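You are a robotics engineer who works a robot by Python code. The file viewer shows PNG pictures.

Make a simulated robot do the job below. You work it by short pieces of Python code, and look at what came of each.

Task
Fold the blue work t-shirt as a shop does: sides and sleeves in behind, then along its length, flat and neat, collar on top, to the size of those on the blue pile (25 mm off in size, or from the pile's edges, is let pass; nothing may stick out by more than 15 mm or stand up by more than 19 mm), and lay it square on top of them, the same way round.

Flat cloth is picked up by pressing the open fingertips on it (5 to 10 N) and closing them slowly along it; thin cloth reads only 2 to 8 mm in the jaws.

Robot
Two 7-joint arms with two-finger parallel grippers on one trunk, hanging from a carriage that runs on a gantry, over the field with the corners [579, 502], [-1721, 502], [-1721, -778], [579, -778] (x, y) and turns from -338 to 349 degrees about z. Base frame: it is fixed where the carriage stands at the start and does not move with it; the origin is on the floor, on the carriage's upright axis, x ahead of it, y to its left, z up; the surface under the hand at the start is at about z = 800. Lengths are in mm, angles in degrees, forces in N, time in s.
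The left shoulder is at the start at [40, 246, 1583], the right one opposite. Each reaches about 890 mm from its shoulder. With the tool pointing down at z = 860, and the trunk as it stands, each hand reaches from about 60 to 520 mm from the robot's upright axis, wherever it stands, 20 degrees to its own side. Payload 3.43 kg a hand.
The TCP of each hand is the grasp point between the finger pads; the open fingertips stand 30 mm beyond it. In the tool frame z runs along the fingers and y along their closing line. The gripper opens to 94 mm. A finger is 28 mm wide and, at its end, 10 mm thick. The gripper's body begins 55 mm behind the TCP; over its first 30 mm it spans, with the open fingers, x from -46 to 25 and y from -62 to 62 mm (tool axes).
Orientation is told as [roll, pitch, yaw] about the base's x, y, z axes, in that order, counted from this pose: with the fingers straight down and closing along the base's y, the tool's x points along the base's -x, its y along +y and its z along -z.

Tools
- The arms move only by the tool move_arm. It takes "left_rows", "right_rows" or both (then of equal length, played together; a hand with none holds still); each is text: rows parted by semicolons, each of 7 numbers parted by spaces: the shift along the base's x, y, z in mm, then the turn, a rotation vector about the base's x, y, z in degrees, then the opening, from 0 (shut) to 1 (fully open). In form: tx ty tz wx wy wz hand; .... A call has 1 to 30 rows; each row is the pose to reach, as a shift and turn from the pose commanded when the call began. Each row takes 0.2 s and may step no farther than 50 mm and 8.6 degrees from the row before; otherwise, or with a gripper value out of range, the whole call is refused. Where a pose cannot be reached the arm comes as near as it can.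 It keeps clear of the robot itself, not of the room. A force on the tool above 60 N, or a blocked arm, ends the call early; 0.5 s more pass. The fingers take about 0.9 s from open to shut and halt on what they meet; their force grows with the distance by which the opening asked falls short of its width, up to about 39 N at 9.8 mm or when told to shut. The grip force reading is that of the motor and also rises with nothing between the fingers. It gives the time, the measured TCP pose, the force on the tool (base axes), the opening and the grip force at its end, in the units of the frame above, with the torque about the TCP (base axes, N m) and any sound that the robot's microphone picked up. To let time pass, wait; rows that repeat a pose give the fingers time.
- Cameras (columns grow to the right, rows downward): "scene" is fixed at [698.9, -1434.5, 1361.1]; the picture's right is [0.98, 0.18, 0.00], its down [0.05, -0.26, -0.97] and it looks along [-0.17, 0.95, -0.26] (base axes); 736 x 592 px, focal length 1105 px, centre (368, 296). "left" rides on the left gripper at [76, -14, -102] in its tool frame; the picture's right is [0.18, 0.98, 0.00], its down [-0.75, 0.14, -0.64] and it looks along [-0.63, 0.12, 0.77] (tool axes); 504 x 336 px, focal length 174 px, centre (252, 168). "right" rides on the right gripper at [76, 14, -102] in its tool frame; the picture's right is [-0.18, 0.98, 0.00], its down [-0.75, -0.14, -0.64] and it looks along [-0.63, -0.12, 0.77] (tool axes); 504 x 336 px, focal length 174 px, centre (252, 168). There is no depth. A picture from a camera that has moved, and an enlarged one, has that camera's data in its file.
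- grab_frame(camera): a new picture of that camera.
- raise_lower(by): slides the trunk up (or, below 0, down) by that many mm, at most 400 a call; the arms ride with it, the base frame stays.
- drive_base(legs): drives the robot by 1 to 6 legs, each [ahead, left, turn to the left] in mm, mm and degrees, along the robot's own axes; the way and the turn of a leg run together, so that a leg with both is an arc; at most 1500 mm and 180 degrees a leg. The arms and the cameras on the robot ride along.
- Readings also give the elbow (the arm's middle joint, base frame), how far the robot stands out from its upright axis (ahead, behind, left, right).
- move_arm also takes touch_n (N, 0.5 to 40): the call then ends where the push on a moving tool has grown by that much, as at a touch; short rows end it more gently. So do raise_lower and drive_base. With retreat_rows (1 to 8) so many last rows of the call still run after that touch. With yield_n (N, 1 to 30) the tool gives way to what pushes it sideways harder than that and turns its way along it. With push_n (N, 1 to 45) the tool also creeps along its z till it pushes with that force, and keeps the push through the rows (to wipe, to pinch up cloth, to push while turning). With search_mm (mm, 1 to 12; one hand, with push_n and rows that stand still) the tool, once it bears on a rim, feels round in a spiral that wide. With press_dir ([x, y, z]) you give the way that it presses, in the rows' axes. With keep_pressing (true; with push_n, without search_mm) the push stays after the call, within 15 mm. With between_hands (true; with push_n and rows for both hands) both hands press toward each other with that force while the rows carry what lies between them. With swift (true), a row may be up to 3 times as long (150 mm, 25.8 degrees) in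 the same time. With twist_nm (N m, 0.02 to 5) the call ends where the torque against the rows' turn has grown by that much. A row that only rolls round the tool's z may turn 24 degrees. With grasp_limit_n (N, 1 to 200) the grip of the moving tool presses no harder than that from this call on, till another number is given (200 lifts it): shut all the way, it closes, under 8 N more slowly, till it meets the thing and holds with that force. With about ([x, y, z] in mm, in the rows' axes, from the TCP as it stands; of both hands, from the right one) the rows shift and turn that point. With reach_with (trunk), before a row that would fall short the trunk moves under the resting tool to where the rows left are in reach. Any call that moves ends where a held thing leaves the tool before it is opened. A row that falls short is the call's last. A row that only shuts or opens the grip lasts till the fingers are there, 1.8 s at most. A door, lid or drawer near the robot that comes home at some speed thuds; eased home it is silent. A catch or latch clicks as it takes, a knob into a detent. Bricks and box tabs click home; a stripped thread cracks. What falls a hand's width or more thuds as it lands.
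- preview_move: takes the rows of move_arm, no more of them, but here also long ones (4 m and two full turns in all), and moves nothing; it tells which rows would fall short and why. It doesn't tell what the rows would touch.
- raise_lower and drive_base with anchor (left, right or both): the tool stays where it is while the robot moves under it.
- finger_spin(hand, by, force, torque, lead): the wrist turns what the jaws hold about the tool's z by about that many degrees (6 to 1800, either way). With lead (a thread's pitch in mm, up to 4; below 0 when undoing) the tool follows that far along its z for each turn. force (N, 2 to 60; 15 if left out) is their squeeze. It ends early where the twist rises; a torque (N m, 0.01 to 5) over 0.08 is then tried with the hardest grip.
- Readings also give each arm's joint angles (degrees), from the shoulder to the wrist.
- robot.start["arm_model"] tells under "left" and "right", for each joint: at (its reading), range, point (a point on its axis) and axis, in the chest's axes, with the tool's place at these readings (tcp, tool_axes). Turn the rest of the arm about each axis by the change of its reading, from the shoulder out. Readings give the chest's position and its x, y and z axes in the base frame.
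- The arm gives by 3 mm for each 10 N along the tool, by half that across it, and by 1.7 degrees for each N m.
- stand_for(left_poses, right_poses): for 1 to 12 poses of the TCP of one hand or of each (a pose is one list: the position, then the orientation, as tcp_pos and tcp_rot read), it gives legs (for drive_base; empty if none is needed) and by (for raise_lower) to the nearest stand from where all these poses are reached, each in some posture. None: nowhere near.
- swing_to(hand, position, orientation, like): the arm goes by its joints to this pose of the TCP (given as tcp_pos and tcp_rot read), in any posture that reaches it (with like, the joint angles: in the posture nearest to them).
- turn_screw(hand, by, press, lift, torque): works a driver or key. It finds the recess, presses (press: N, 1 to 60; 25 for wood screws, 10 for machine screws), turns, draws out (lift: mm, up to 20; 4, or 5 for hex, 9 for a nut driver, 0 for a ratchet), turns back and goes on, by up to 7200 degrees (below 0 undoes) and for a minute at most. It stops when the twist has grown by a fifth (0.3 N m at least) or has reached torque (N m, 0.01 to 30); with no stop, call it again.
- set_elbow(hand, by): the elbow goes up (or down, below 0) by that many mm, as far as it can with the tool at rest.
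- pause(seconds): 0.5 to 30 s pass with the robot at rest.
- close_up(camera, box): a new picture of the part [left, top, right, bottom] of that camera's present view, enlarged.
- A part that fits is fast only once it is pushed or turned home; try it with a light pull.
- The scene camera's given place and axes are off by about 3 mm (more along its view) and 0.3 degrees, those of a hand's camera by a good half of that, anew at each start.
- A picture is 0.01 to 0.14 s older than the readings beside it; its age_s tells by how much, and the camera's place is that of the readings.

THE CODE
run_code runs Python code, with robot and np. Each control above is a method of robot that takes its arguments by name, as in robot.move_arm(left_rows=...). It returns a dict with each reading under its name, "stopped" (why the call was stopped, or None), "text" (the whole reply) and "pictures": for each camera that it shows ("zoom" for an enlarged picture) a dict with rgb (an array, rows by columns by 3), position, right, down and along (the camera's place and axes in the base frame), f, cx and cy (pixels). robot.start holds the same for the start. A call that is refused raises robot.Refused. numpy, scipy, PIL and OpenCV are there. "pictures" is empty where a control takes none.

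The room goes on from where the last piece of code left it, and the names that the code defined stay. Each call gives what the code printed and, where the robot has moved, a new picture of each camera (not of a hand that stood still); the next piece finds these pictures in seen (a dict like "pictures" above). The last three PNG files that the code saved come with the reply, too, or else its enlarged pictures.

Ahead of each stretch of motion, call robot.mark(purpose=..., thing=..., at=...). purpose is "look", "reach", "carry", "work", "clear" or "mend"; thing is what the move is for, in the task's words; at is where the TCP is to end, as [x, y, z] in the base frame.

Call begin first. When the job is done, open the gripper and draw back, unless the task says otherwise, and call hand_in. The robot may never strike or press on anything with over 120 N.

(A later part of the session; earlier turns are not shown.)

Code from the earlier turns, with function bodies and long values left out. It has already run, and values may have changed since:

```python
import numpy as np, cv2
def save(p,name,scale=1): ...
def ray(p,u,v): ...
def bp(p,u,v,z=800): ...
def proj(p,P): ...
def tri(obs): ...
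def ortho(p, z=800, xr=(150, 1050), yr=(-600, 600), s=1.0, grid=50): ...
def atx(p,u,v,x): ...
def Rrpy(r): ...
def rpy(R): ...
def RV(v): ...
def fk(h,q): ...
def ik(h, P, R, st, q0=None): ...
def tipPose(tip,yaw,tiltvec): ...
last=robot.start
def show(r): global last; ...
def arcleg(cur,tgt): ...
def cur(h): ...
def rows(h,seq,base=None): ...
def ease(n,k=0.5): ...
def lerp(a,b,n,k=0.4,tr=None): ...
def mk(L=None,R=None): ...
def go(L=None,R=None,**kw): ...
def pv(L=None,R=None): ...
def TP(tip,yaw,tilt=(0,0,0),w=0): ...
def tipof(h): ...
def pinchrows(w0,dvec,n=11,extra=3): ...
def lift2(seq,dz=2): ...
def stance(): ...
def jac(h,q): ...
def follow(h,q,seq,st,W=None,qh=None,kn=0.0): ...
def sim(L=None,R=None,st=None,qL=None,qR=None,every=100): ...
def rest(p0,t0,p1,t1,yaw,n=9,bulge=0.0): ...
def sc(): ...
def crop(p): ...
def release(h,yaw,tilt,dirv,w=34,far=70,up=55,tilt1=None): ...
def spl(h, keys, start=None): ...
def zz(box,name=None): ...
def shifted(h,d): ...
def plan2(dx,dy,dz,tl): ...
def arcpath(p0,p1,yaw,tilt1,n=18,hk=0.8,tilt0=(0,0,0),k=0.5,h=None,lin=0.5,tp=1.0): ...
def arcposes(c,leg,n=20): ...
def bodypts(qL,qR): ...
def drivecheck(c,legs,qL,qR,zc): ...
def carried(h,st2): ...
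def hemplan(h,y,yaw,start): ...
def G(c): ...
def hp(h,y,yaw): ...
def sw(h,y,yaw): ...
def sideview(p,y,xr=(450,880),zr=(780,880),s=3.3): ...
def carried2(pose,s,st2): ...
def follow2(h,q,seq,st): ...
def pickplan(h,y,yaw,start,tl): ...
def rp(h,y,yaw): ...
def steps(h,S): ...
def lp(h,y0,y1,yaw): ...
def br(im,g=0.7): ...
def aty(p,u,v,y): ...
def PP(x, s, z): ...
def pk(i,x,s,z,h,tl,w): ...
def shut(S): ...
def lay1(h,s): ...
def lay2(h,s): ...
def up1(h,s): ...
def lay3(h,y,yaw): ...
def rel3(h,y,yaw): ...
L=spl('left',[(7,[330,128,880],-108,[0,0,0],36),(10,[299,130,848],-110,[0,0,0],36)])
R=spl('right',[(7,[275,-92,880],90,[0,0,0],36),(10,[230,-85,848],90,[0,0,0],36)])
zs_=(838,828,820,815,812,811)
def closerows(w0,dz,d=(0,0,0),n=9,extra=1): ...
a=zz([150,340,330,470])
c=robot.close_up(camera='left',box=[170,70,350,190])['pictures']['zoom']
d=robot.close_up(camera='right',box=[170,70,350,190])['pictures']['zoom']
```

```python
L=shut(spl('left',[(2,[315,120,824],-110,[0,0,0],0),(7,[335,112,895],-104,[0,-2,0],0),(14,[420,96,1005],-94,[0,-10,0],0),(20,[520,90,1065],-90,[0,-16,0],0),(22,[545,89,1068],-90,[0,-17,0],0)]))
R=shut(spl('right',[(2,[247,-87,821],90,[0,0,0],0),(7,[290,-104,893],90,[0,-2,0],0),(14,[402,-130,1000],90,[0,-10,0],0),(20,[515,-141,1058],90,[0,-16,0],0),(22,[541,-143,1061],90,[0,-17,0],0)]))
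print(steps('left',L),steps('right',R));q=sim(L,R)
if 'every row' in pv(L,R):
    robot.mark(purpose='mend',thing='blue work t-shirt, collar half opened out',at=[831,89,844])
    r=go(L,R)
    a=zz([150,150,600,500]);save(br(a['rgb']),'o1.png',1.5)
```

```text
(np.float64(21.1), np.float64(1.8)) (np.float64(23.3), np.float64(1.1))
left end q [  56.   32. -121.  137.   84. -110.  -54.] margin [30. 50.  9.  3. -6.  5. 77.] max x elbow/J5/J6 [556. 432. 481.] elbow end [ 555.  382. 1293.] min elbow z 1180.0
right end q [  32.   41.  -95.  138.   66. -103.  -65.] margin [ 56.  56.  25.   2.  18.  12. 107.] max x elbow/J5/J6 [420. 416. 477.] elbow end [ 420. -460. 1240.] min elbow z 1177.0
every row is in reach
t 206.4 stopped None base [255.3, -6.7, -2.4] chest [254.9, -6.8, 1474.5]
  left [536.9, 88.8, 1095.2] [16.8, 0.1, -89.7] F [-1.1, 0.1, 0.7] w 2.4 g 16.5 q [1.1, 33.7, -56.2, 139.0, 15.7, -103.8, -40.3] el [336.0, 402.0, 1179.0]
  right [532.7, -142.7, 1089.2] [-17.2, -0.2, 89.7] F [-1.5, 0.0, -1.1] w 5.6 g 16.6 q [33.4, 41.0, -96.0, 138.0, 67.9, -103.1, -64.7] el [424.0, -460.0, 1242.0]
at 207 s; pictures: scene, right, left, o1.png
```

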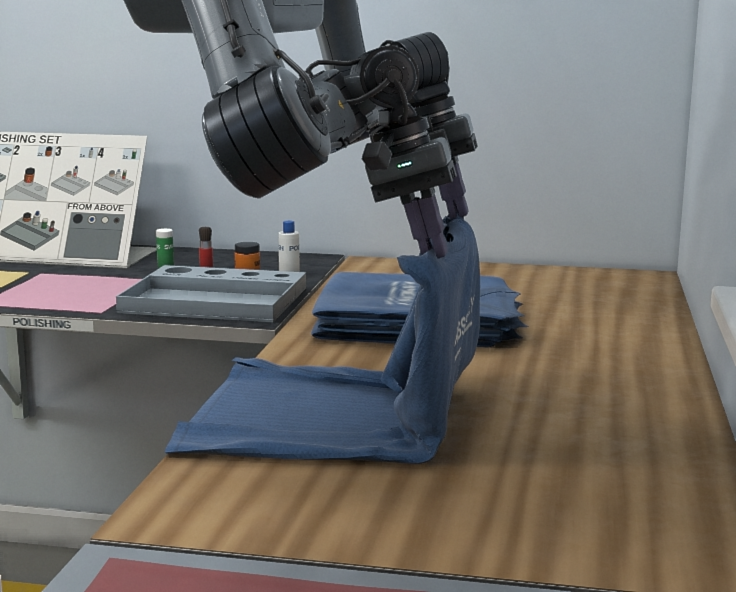

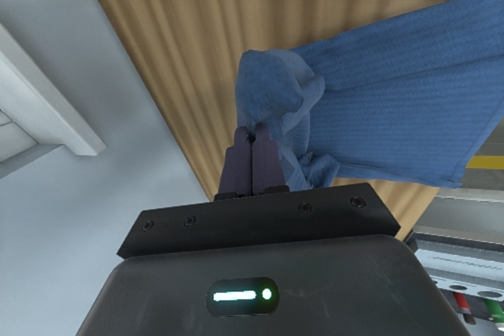

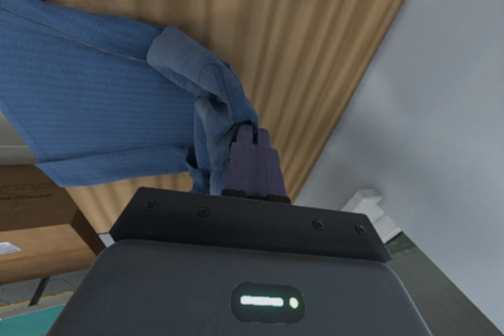

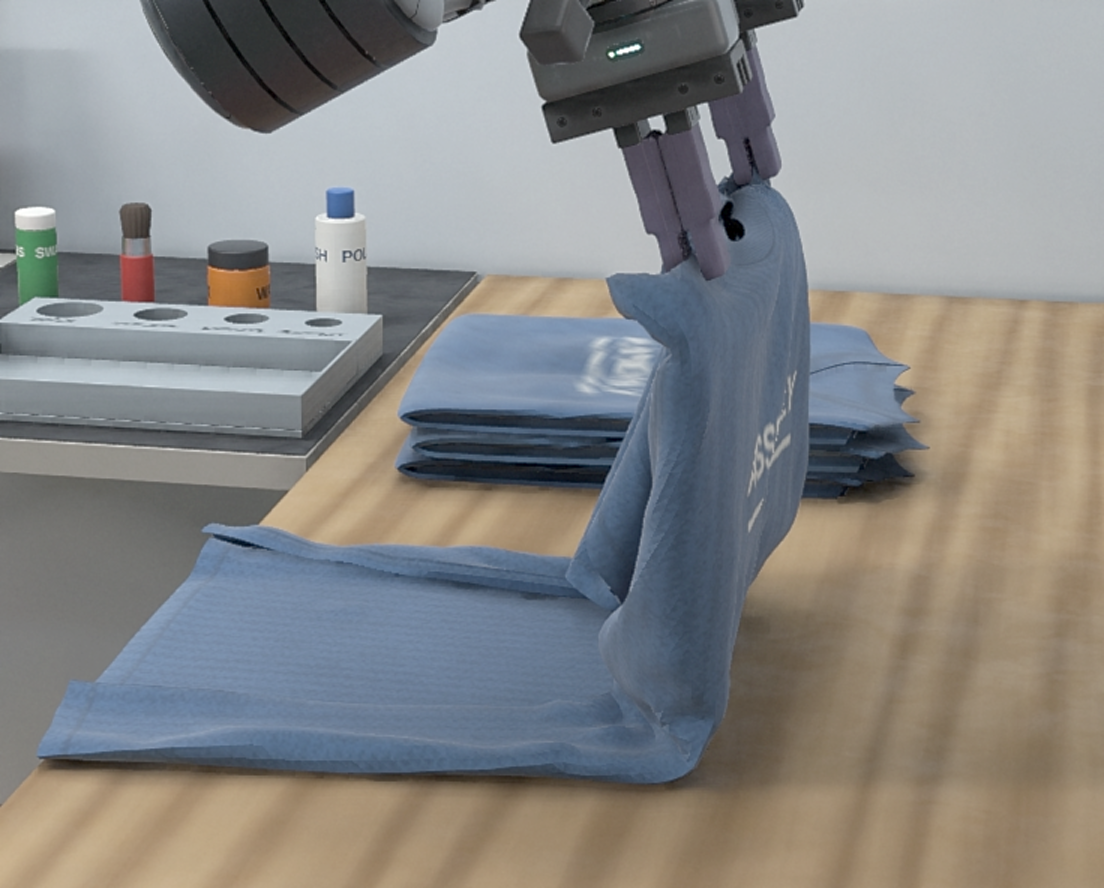

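```python
L=shut(spl('left',[(2,[570,89,1058],-90,[0,-17,0],0),(9,[700,89,965],-90,[0,-17,0],0),(15,[800,89,865],-90,[0,-18,0],0),(20,[836,89,820],-90,[0,-18,0],0)]))
R=shut(spl('right',[(2,[565,-144,1051],90,[0,-17,0],0),(9,[693,-146,961],90,[0,-17,0],0),(15,[792,-147,863],90,[0,-18,0],0),(20,[828,-147,820],90,[0,-18,0],0)]))
print(steps('left',L),steps('right',R));q=sim(L,R)
if 'every row' in pv(L,R):
    r=go(L,R)
    a=zz([150,320,736,520]);save(br(a['rgb']),'o1.png',1.9)
    gl,gr=G('left'),G('right')
    save(np.hstack([ortho(gl,812,xr=(450,940),yr=(-100,230),s=2),ortho(gr,812,xr=(450,940),yr=(-270,60),s=2)]),'o3.png')
```

```text
(np.float64(26.2), np.float64(0.2)) (np.float64(25.8), np.float64(0.2))
left end q [ 21.  -5. -18.  51.   7. -55. -75.] margin [65. 18. 93.  7. 63. 12. 96.] max x elbow/J5/J6 [452. 695. 768.] elbow end [ 452.  194. 1170.] min elbow z 1137.0
right end q [  25.  -23.   17.   45.   32.  -42. -130.] margin [ 64. -10.  54.   8. -21.  11. -11.] max x elbow/J5/J6 [452. 704. 760.] elbow end [ 452. -140. 1202.] min elbow z 1144.0
every row is in reach
t 213.4 stopped None base [255.3, -6.6, -2.4] chest [254.7, -6.8, 1474.8]
  left [826.1, 88.6, 849.0] [18.1, -0.1, -90.2] F [0.1, 0.1, 2.2] w 2.4 g 16.7 q [20.7, -4.3, -18.5, 51.0, 6.7, -55.0, -74.5] el [451.0, 196.0, 1170.0]
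  right [818.1, -147.0, 849.2] [-17.7, 0.2, 90.3] F [-0.6, 2.0, -0.6] w 5.6 g 16.5 q [21.3, -5.0, -16.9, 50.1, 5.3, -54.6, -79.9] el [436.0, -223.0, 1172.0]
at 214 s; pictures: scene, right, left, o1.png, o3.png
```

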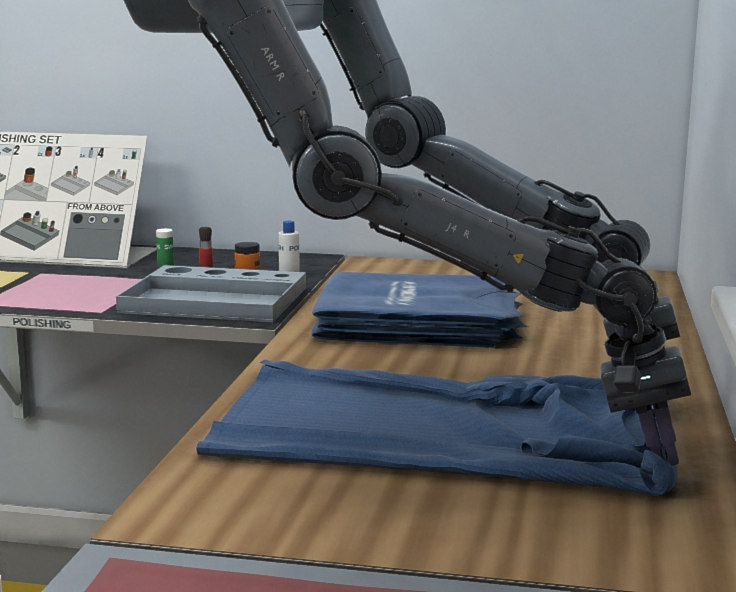

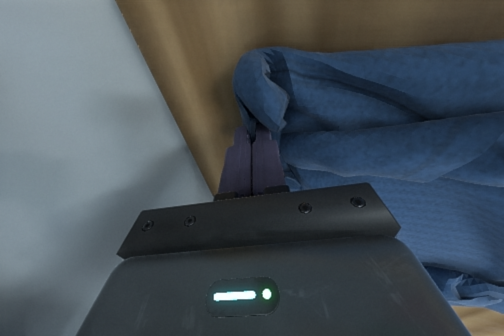

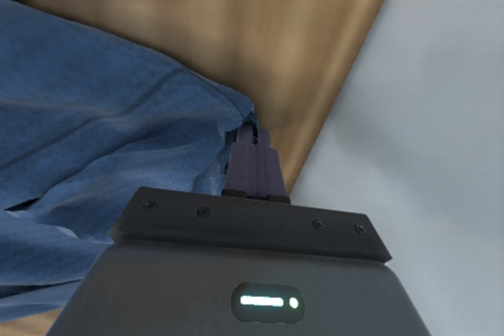

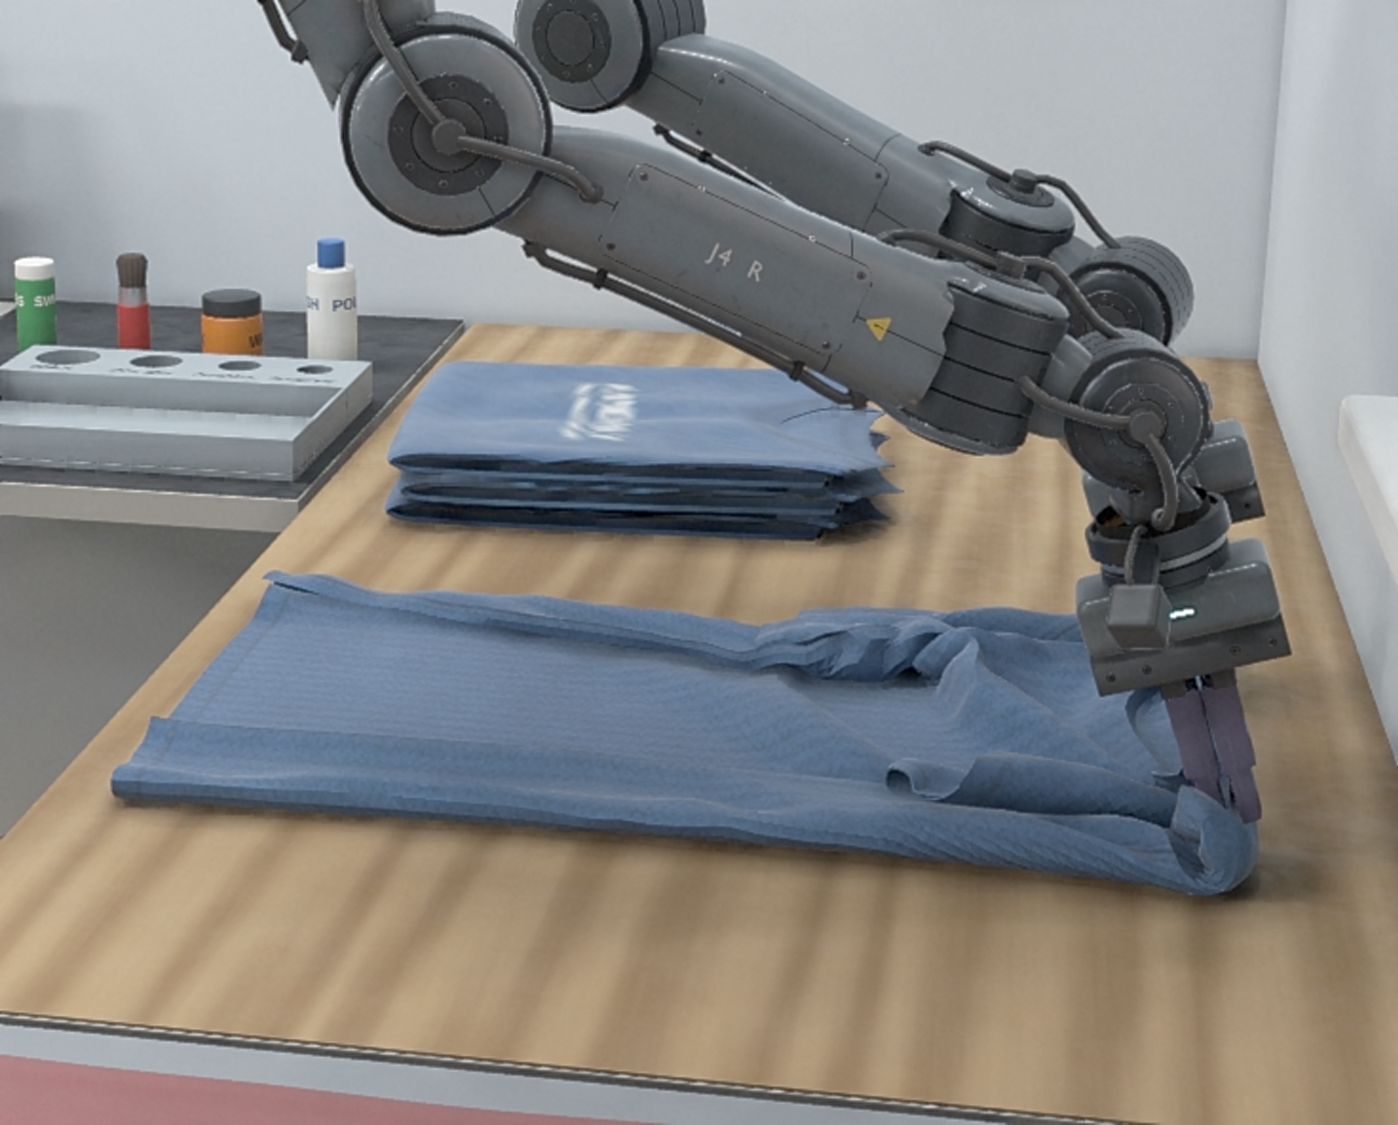

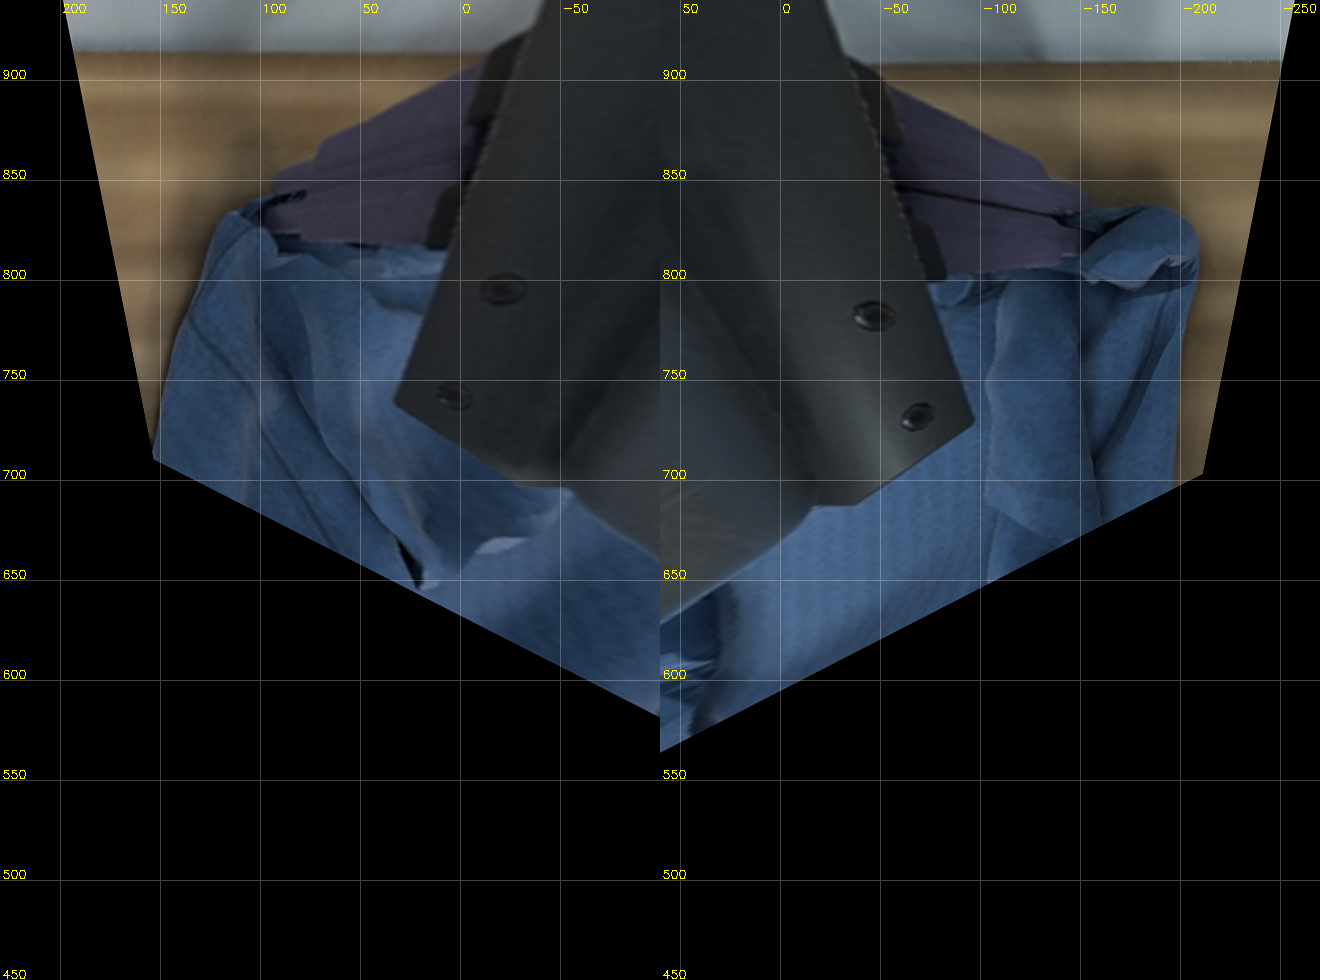

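```python
L=spl('left',[(2,[838,89,822],-90,[0,-18,0],24),(5,[836,89,860],-90,[0,-18,0],40),(12,[690,95,975],-90,[0,-8,0],40),(15,[650,98,990],-90,[0,-5,0],40)])
R=spl('right',[(2,[830,-147,822],90,[0,-18,0],24),(5,[828,-147,860],90,[0,-18,0],40),(12,[690,-150,975],90,[0,-8,0],40),(15,[650,-152,990],90,[0,-5,0],40)])
print(steps('left',L),steps('right',R));q=sim(L,R)
if 'every row' in pv(L,R):
    robot.mark(purpose='clear',thing='blue work t-shirt',at=list(L[-1][0]))
    r=go(L,R)
    a=zz([430,350,730,510]);save(br(a['rgb']),'o1.png',1.9)
    gl,gr=G('left'),G('right');m2=(gl,gr,a)
    cl=robot.close_up(camera='left',box=[60,0,400,227])['pictures']['zoom'];cr=robot.close_up(camera='right',box=[100,0,440,227])['pictures']['zoom']
    save(br(np.hstack([ortho(cl,812,xr=(450,940),yr=(-100,230),s=2.2),ortho(cr,812,xr=(450,940),yr=(-270,60),s=2.2)])),'o3.png')
```

```text
(np.float64(32.6), np.float64(1.4)) (np.float64(31.3), np.float64(1.4))
left end q [  -3.    7.  -27.  112.   13. -102.  -72.] margin [ 63.  19. 120.  32.  71.  13.  96.] max x elbow/J5/J6 [453. 697. 770.] elbow end [ 319.  265. 1136.] min elbow z 1136.0
right end q [  -2.    5.  -24.  111.   10. -102.  -78.] margin [ 64.  18. 123.  33.  74.  13.  91.] max x elbow/J5/J6 [437. 688. 762.] elbow end [ 299. -274. 1136.] min elbow z 1136.0
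every row is in reach
t 217.2 stopped None base [255.3, -6.6, -2.4] chest [254.8, -6.9, 1475.2]
  left [647.2, 98.0, 1020.1] [5.2, 0.0, -89.9] F [-1.5, 1.2, 1.6] w 40.6 g 0.0 q [-2.4, 7.8, -27.9, 112.1, 14.5, -102.3, -72.9] el [321.0, 268.0, 1137.0]
  right [647.7, -152.5, 1019.5] [-5.5, -0.2, 89.7] F [-0.7, 0.2, -1.0] w 40.8 g 0.0 q [-2.5, 5.5, -24.0, 111.0, 11.0, -101.5, -78.5] el [297.0, -275.0, 1136.0]
at 217 s; pictures: scene, right, left, o1.png, o3.png
```

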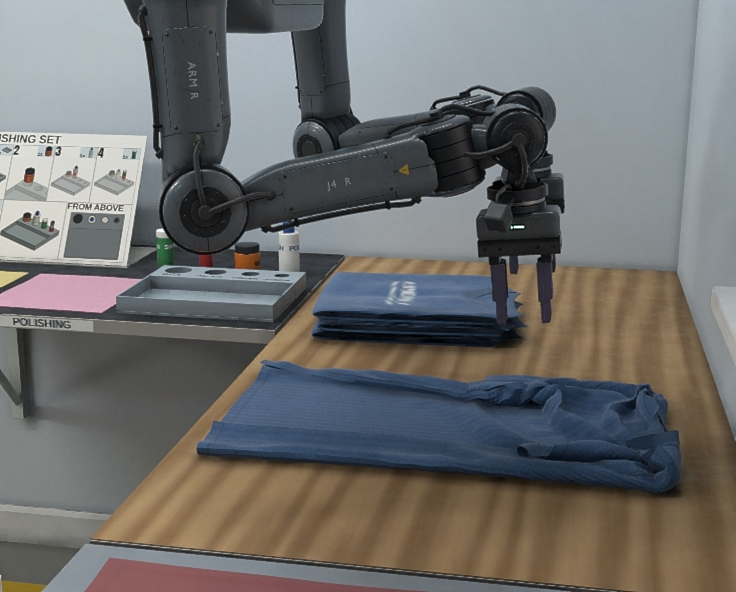

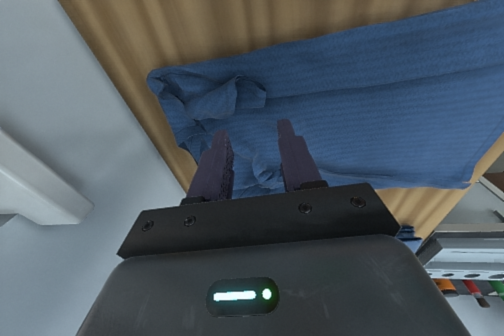

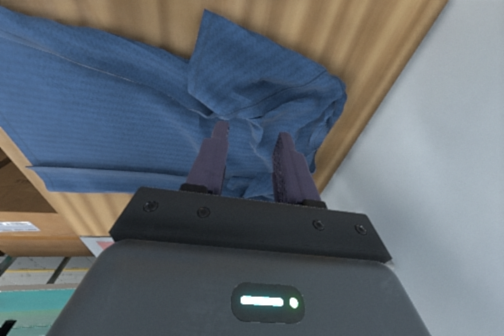

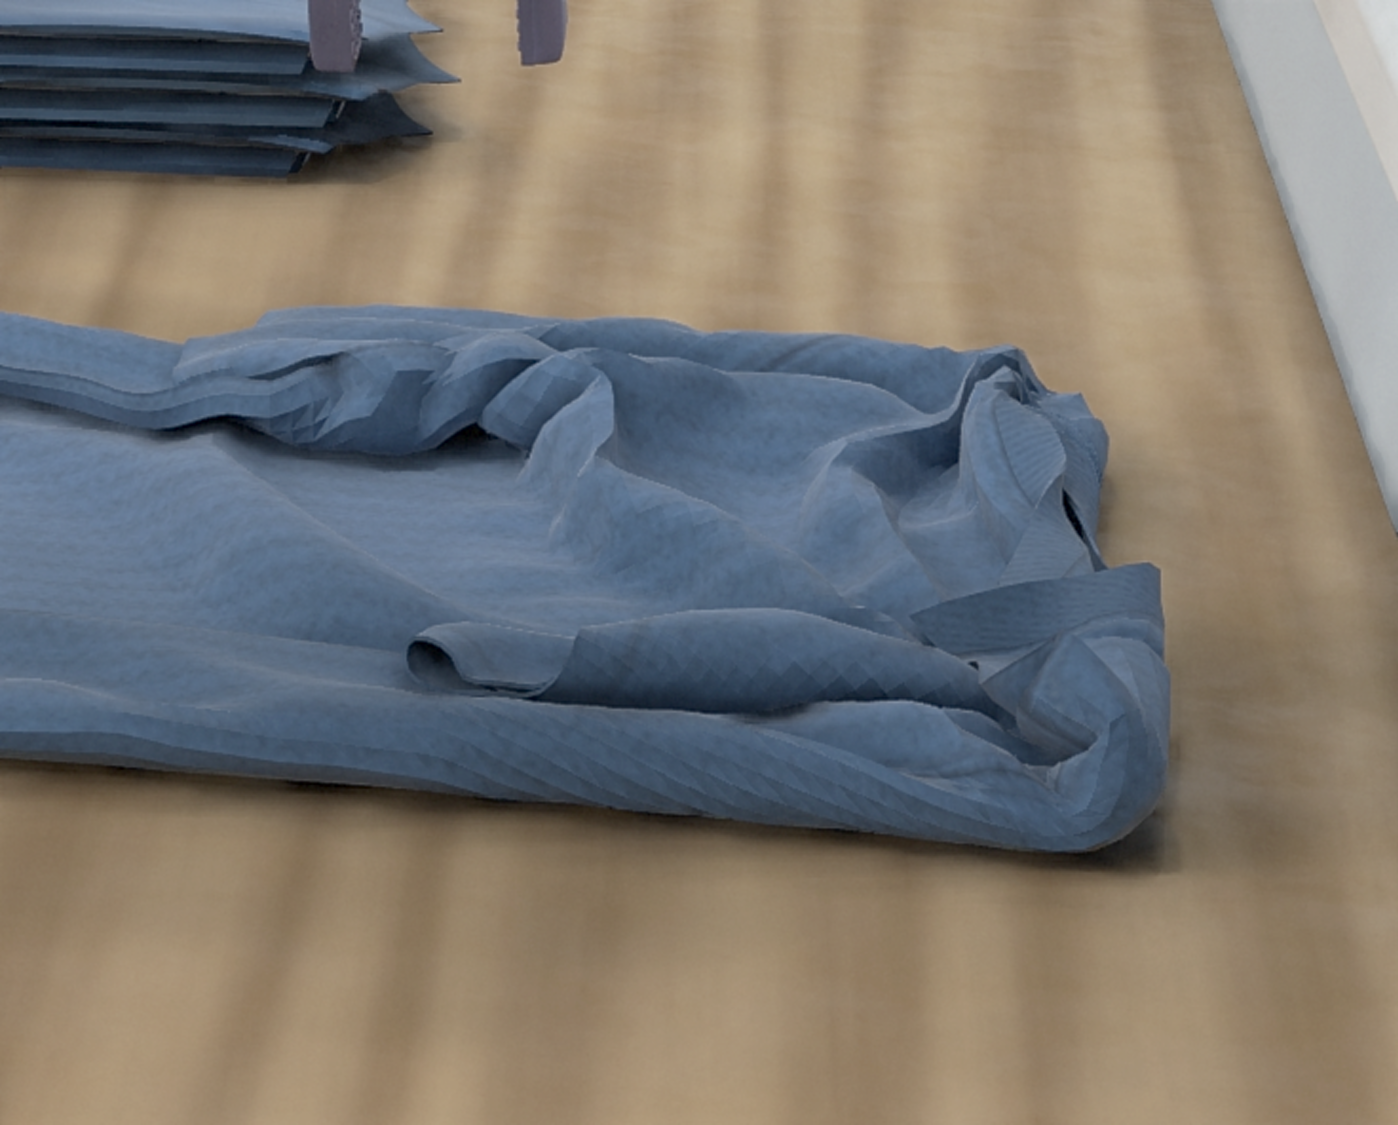

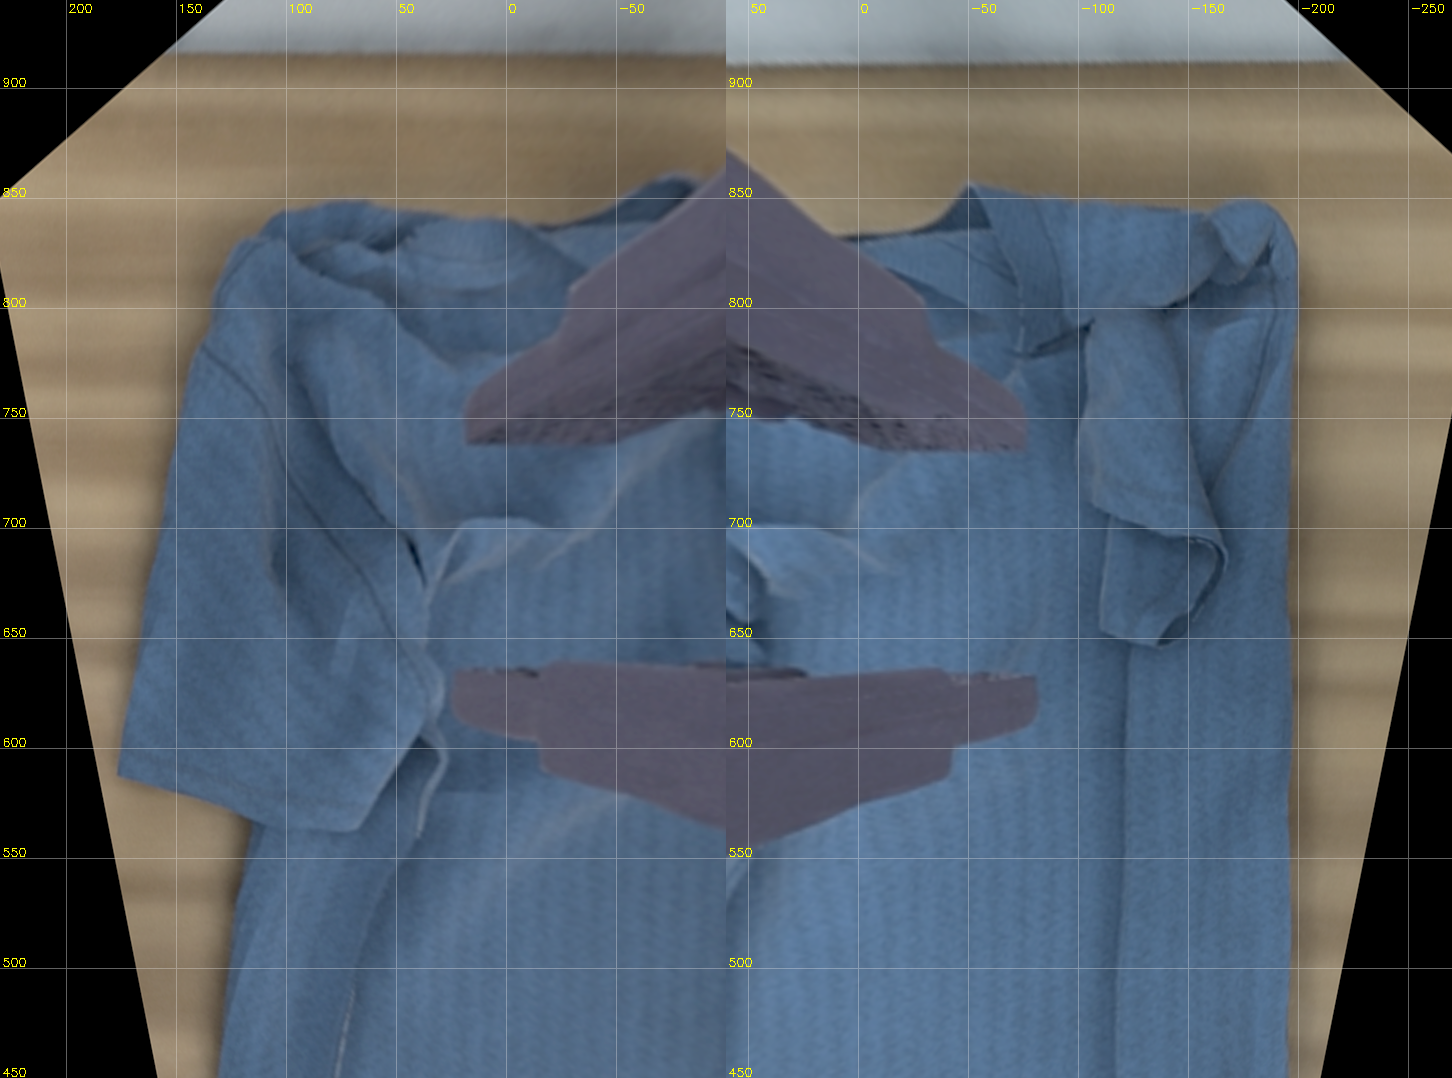

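```python
pl=G('left');pr=G('right');ps=G('scene')
a=ortho(pl,805,(180,950),(-330,330),1.3);b=ortho(pr,805,(180,950),(-330,330),1.3)
save(br(np.hstack([a,b])),'o.png')
save(br(np.hstack([pl['rgb'],pr['rgb']])),'h.png',1.7)
save(br(ps['rgb']),'s.png',1.8)
```

```text
at 217 s; pictures: o.png, h.png, s.png
```

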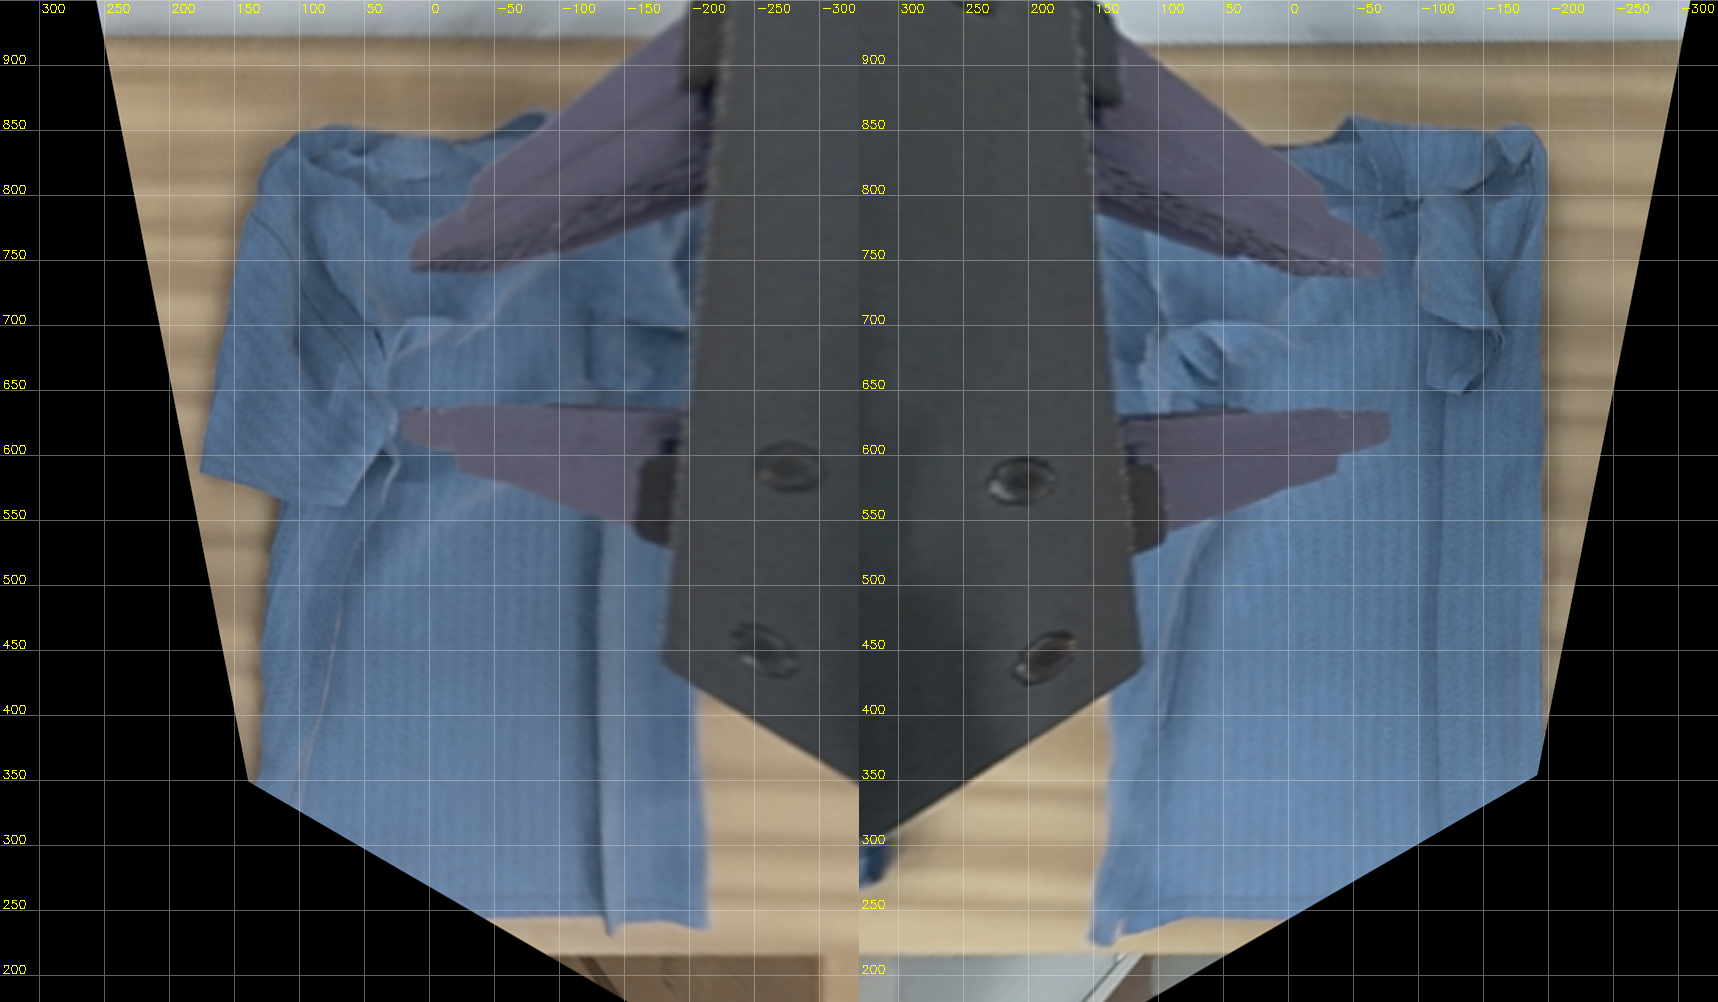

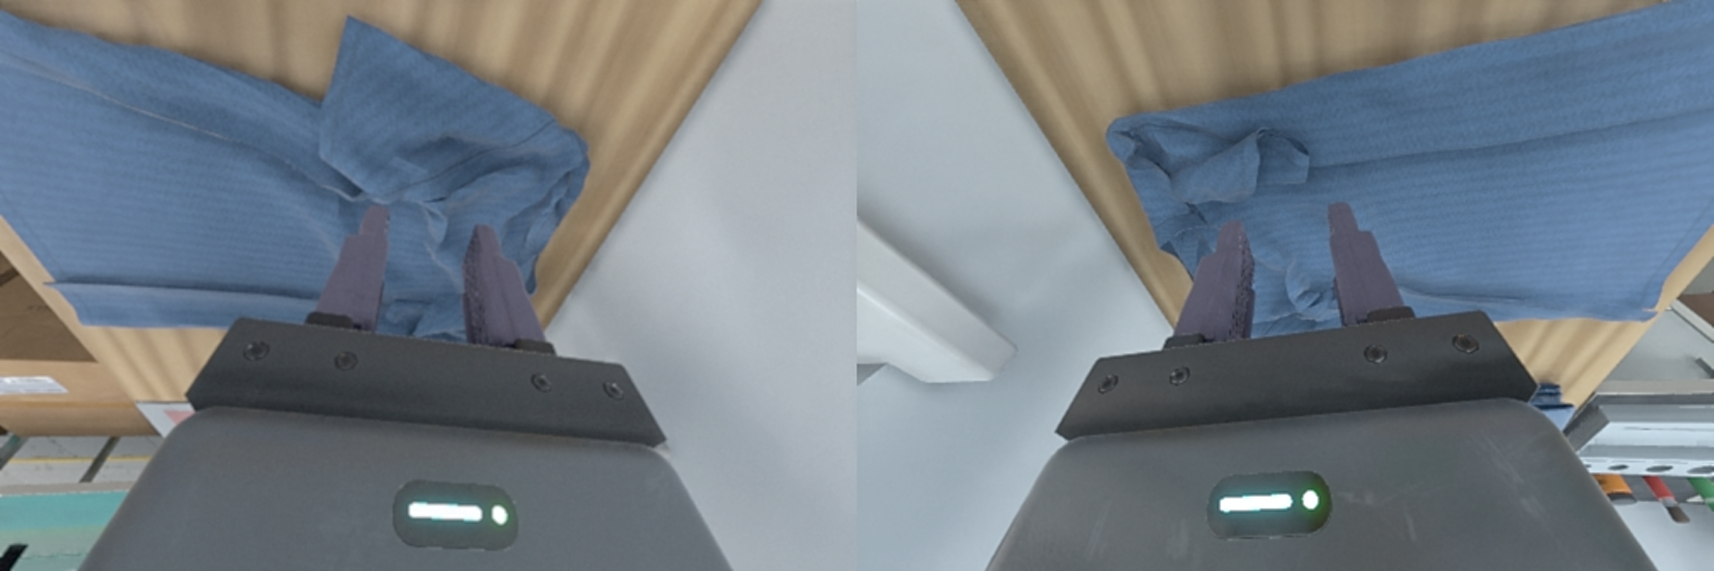

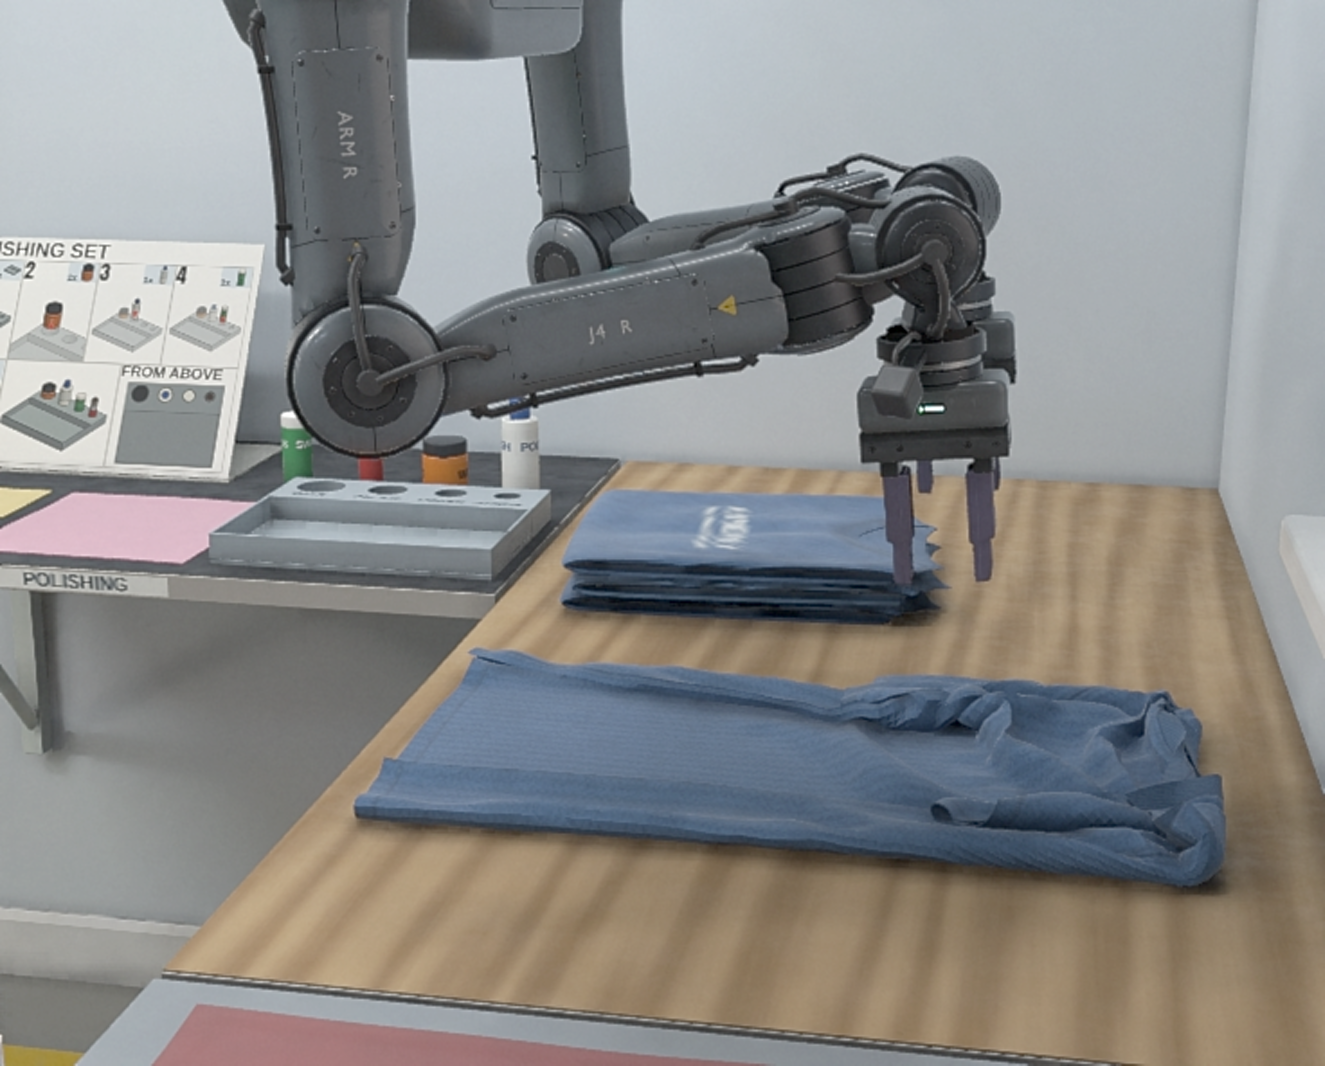

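```python
a=robot.close_up(camera='right',box=[135,50,285,170])['pictures']['zoom']
b=robot.close_up(camera='left',box=[175,0,355,140])['pictures']['zoom']
c=zz([460,360,700,510])
zR,zL,zS=a,b,c
print(a['rgb'].shape,b['rgb'].shape,c['rgb'].shape)
save(br(a['rgb']),'a.png',2);save(br(b['rgb']),'b.png',2);save(br(c['rgb']),'c.png',2)
```

```text
(336, 504, 3) (336, 504, 3) (592, 736, 3)
at 217 s; pictures: a.png, b.png, c.png
```

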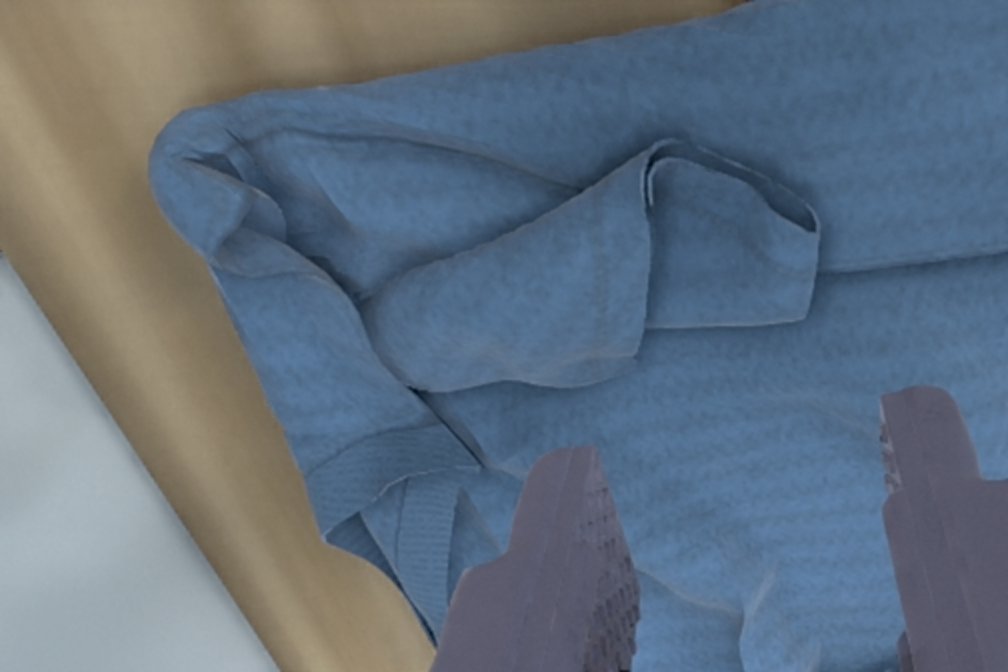

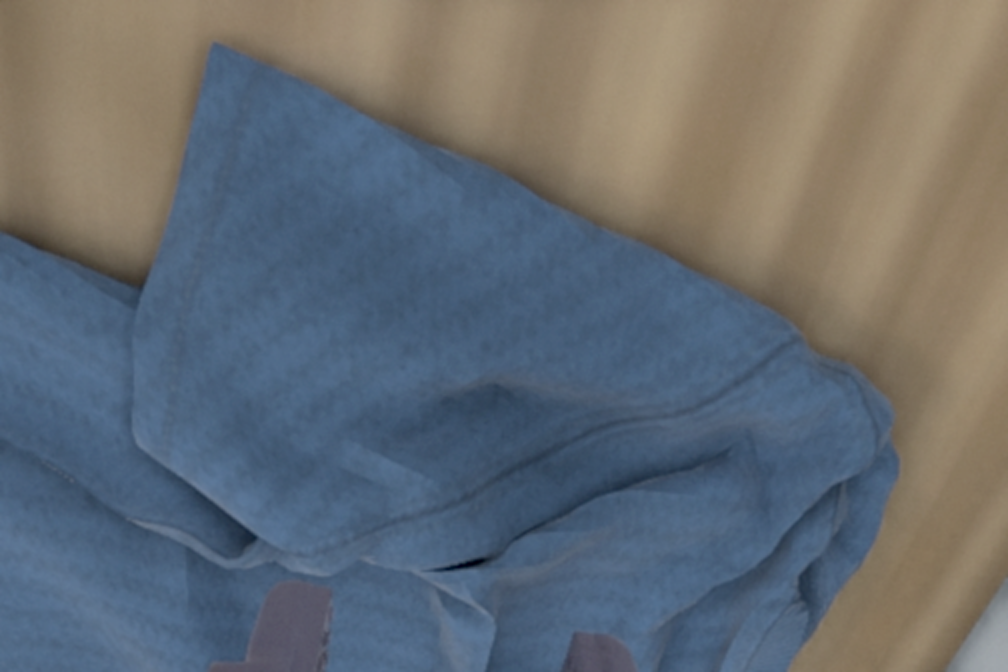

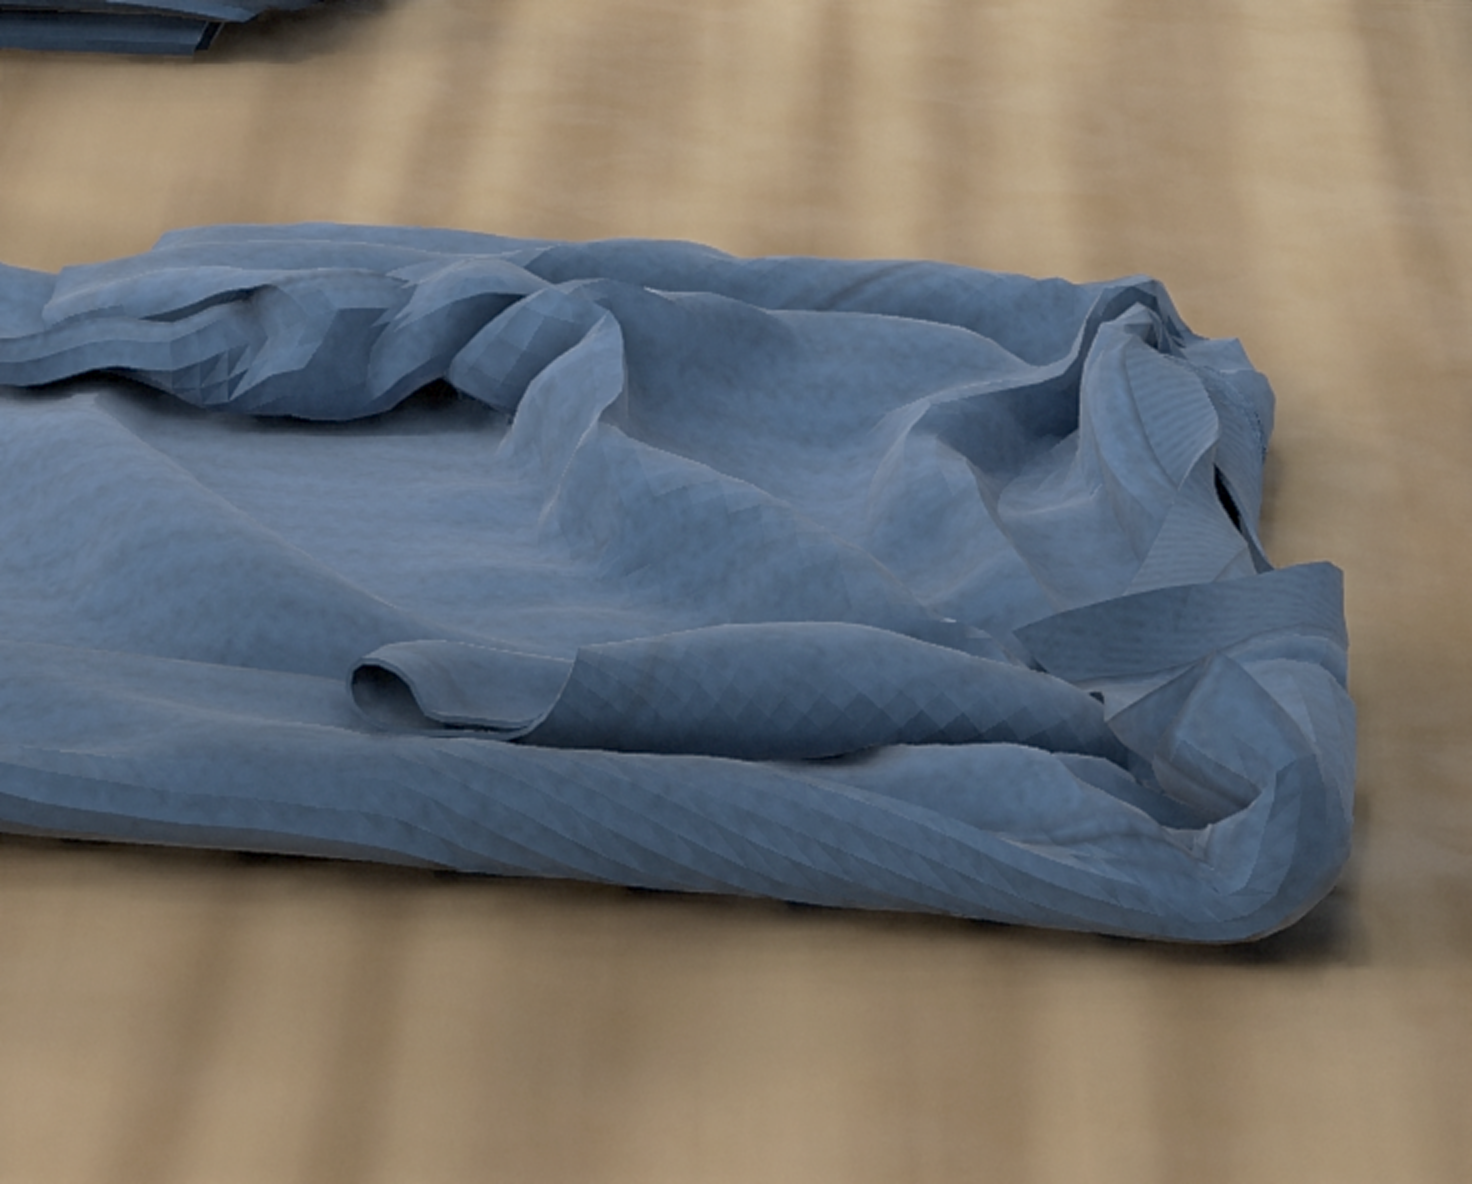

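```python
zL2=robot.close_up(camera='left',box=[205,150,310,220])['pictures']['zoom']
save(br(zL2['rgb']),'b.png',2)
for nm,(u,v) in dict(tip=(635,360),mid=(645,260),f2=(655,150),low=(815,230),f1=(805,320),top1=(520,380),top2=(420,388)).items():
    print(nm)
    for z in (810,820,830,840):
        P=bp(zR,u/2,v/2,z);print('   ',P.round(),'scene',(2*proj(zS,P)).round(),'left',(2*proj(zL2,P)).round())
for nm,(u,v) in dict(tip=(215,45),sh=(797,337),low=(135,440)).items():
    print(nm)
    for z in (803,810,820,830):
        P=bp(zL,u/2,v/2,z);print('   ',P.round(),'scene',(2*proj(zS,P)).round())
```

```text
tip
    [ 713. -104.  810.] scene [660. 671.] left [484. 232.]
    [ 710. -108.  820.] scene [648. 632.] left [474. 270.]
    [ 707. -112.  830.] scene [636. 594.] left [464. 308.]
    [ 704. -116.  840.] scene [623. 555.] left [453. 348.]
mid
    [ 701. -135.  810.] scene [600. 726.] left [418. 315.]
    [ 699. -138.  820.] scene [590. 686.] left [410. 350.]
    [ 696. -141.  830.] scene [579. 645.] left [401. 386.]
    [ 694. -144.  840.] scene [568. 603.] left [392. 422.]
f2
    [ 690. -165.  810.] scene [543. 782.] left [361. 389.]
    [ 688. -167.  820.] scene [533. 739.] left [353. 421.]
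    [ 686. -169.  830.] scene [524. 695.] left [346. 454.]
    [ 684. -171.  840.] scene [515. 651.] left [338. 488.]
low
    [ 647. -136.  810.] scene [334. 708.] left [215. 302.]
    [ 647. -139.  820.] scene [331. 668.] left [210. 338.]
    [ 646. -142.  830.] scene [328. 628.] left [205. 375.]
    [ 645. -145.  840.] scene [325. 587.] left [200. 412.]
f1
    [ 654. -109.  810.] scene [375. 660.] left [253. 228.]
    [ 653. -113.  820.] scene [371. 622.] left [247. 267.]
    [ 652. -116.  830.] scene [367. 584.] left [241. 306.]
    [ 651. -120.  840.] scene [362. 545.] left [235. 347.]
top1
    [ 755. -103.  810.] scene [866. 683.] left [642. 241.]
    [ 750. -107.  820.] scene [848. 644.] left [629. 278.]
    [ 746. -111.  830.] scene [830. 605.] left [616. 316.]
    [ 742. -115.  840.] scene [811. 565.] left [602. 355.]
top2
    [ 791. -105.  810.] scene [1049.  701.] left [773. 258.]
    [ 786. -109.  820.] scene [1026.  661.] left [757. 294.]
    [ 780. -113.  830.] scene [1002.  621.] left [742. 331.]
    [ 775. -117.  840.] scene [978. 580.] left [725. 369.]
tip
    [587. 177. 803.] scene [160. 229.]
    [588. 176. 810.] scene [164. 203.]
    [589. 176. 820.] scene [169. 165.]
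    [590. 176. 830.] scene [175. 127.]
sh
    [787. 137. 803.] scene [982. 331.]
    [783. 138. 810.] scene [968. 302.]
    [778. 139. 820.] scene [949. 259.]
    [773. 141. 830.] scene [929. 217.]
low
    [561.  66. 803.] scene [ 12. 375.]
    [563.  68. 810.] scene [ 19. 344.]
    [565.  72. 820.] scene [ 30. 299.]
    [567.  75. 830.] scene [ 40. 255.]
at 217 s; pictures: b.png
```

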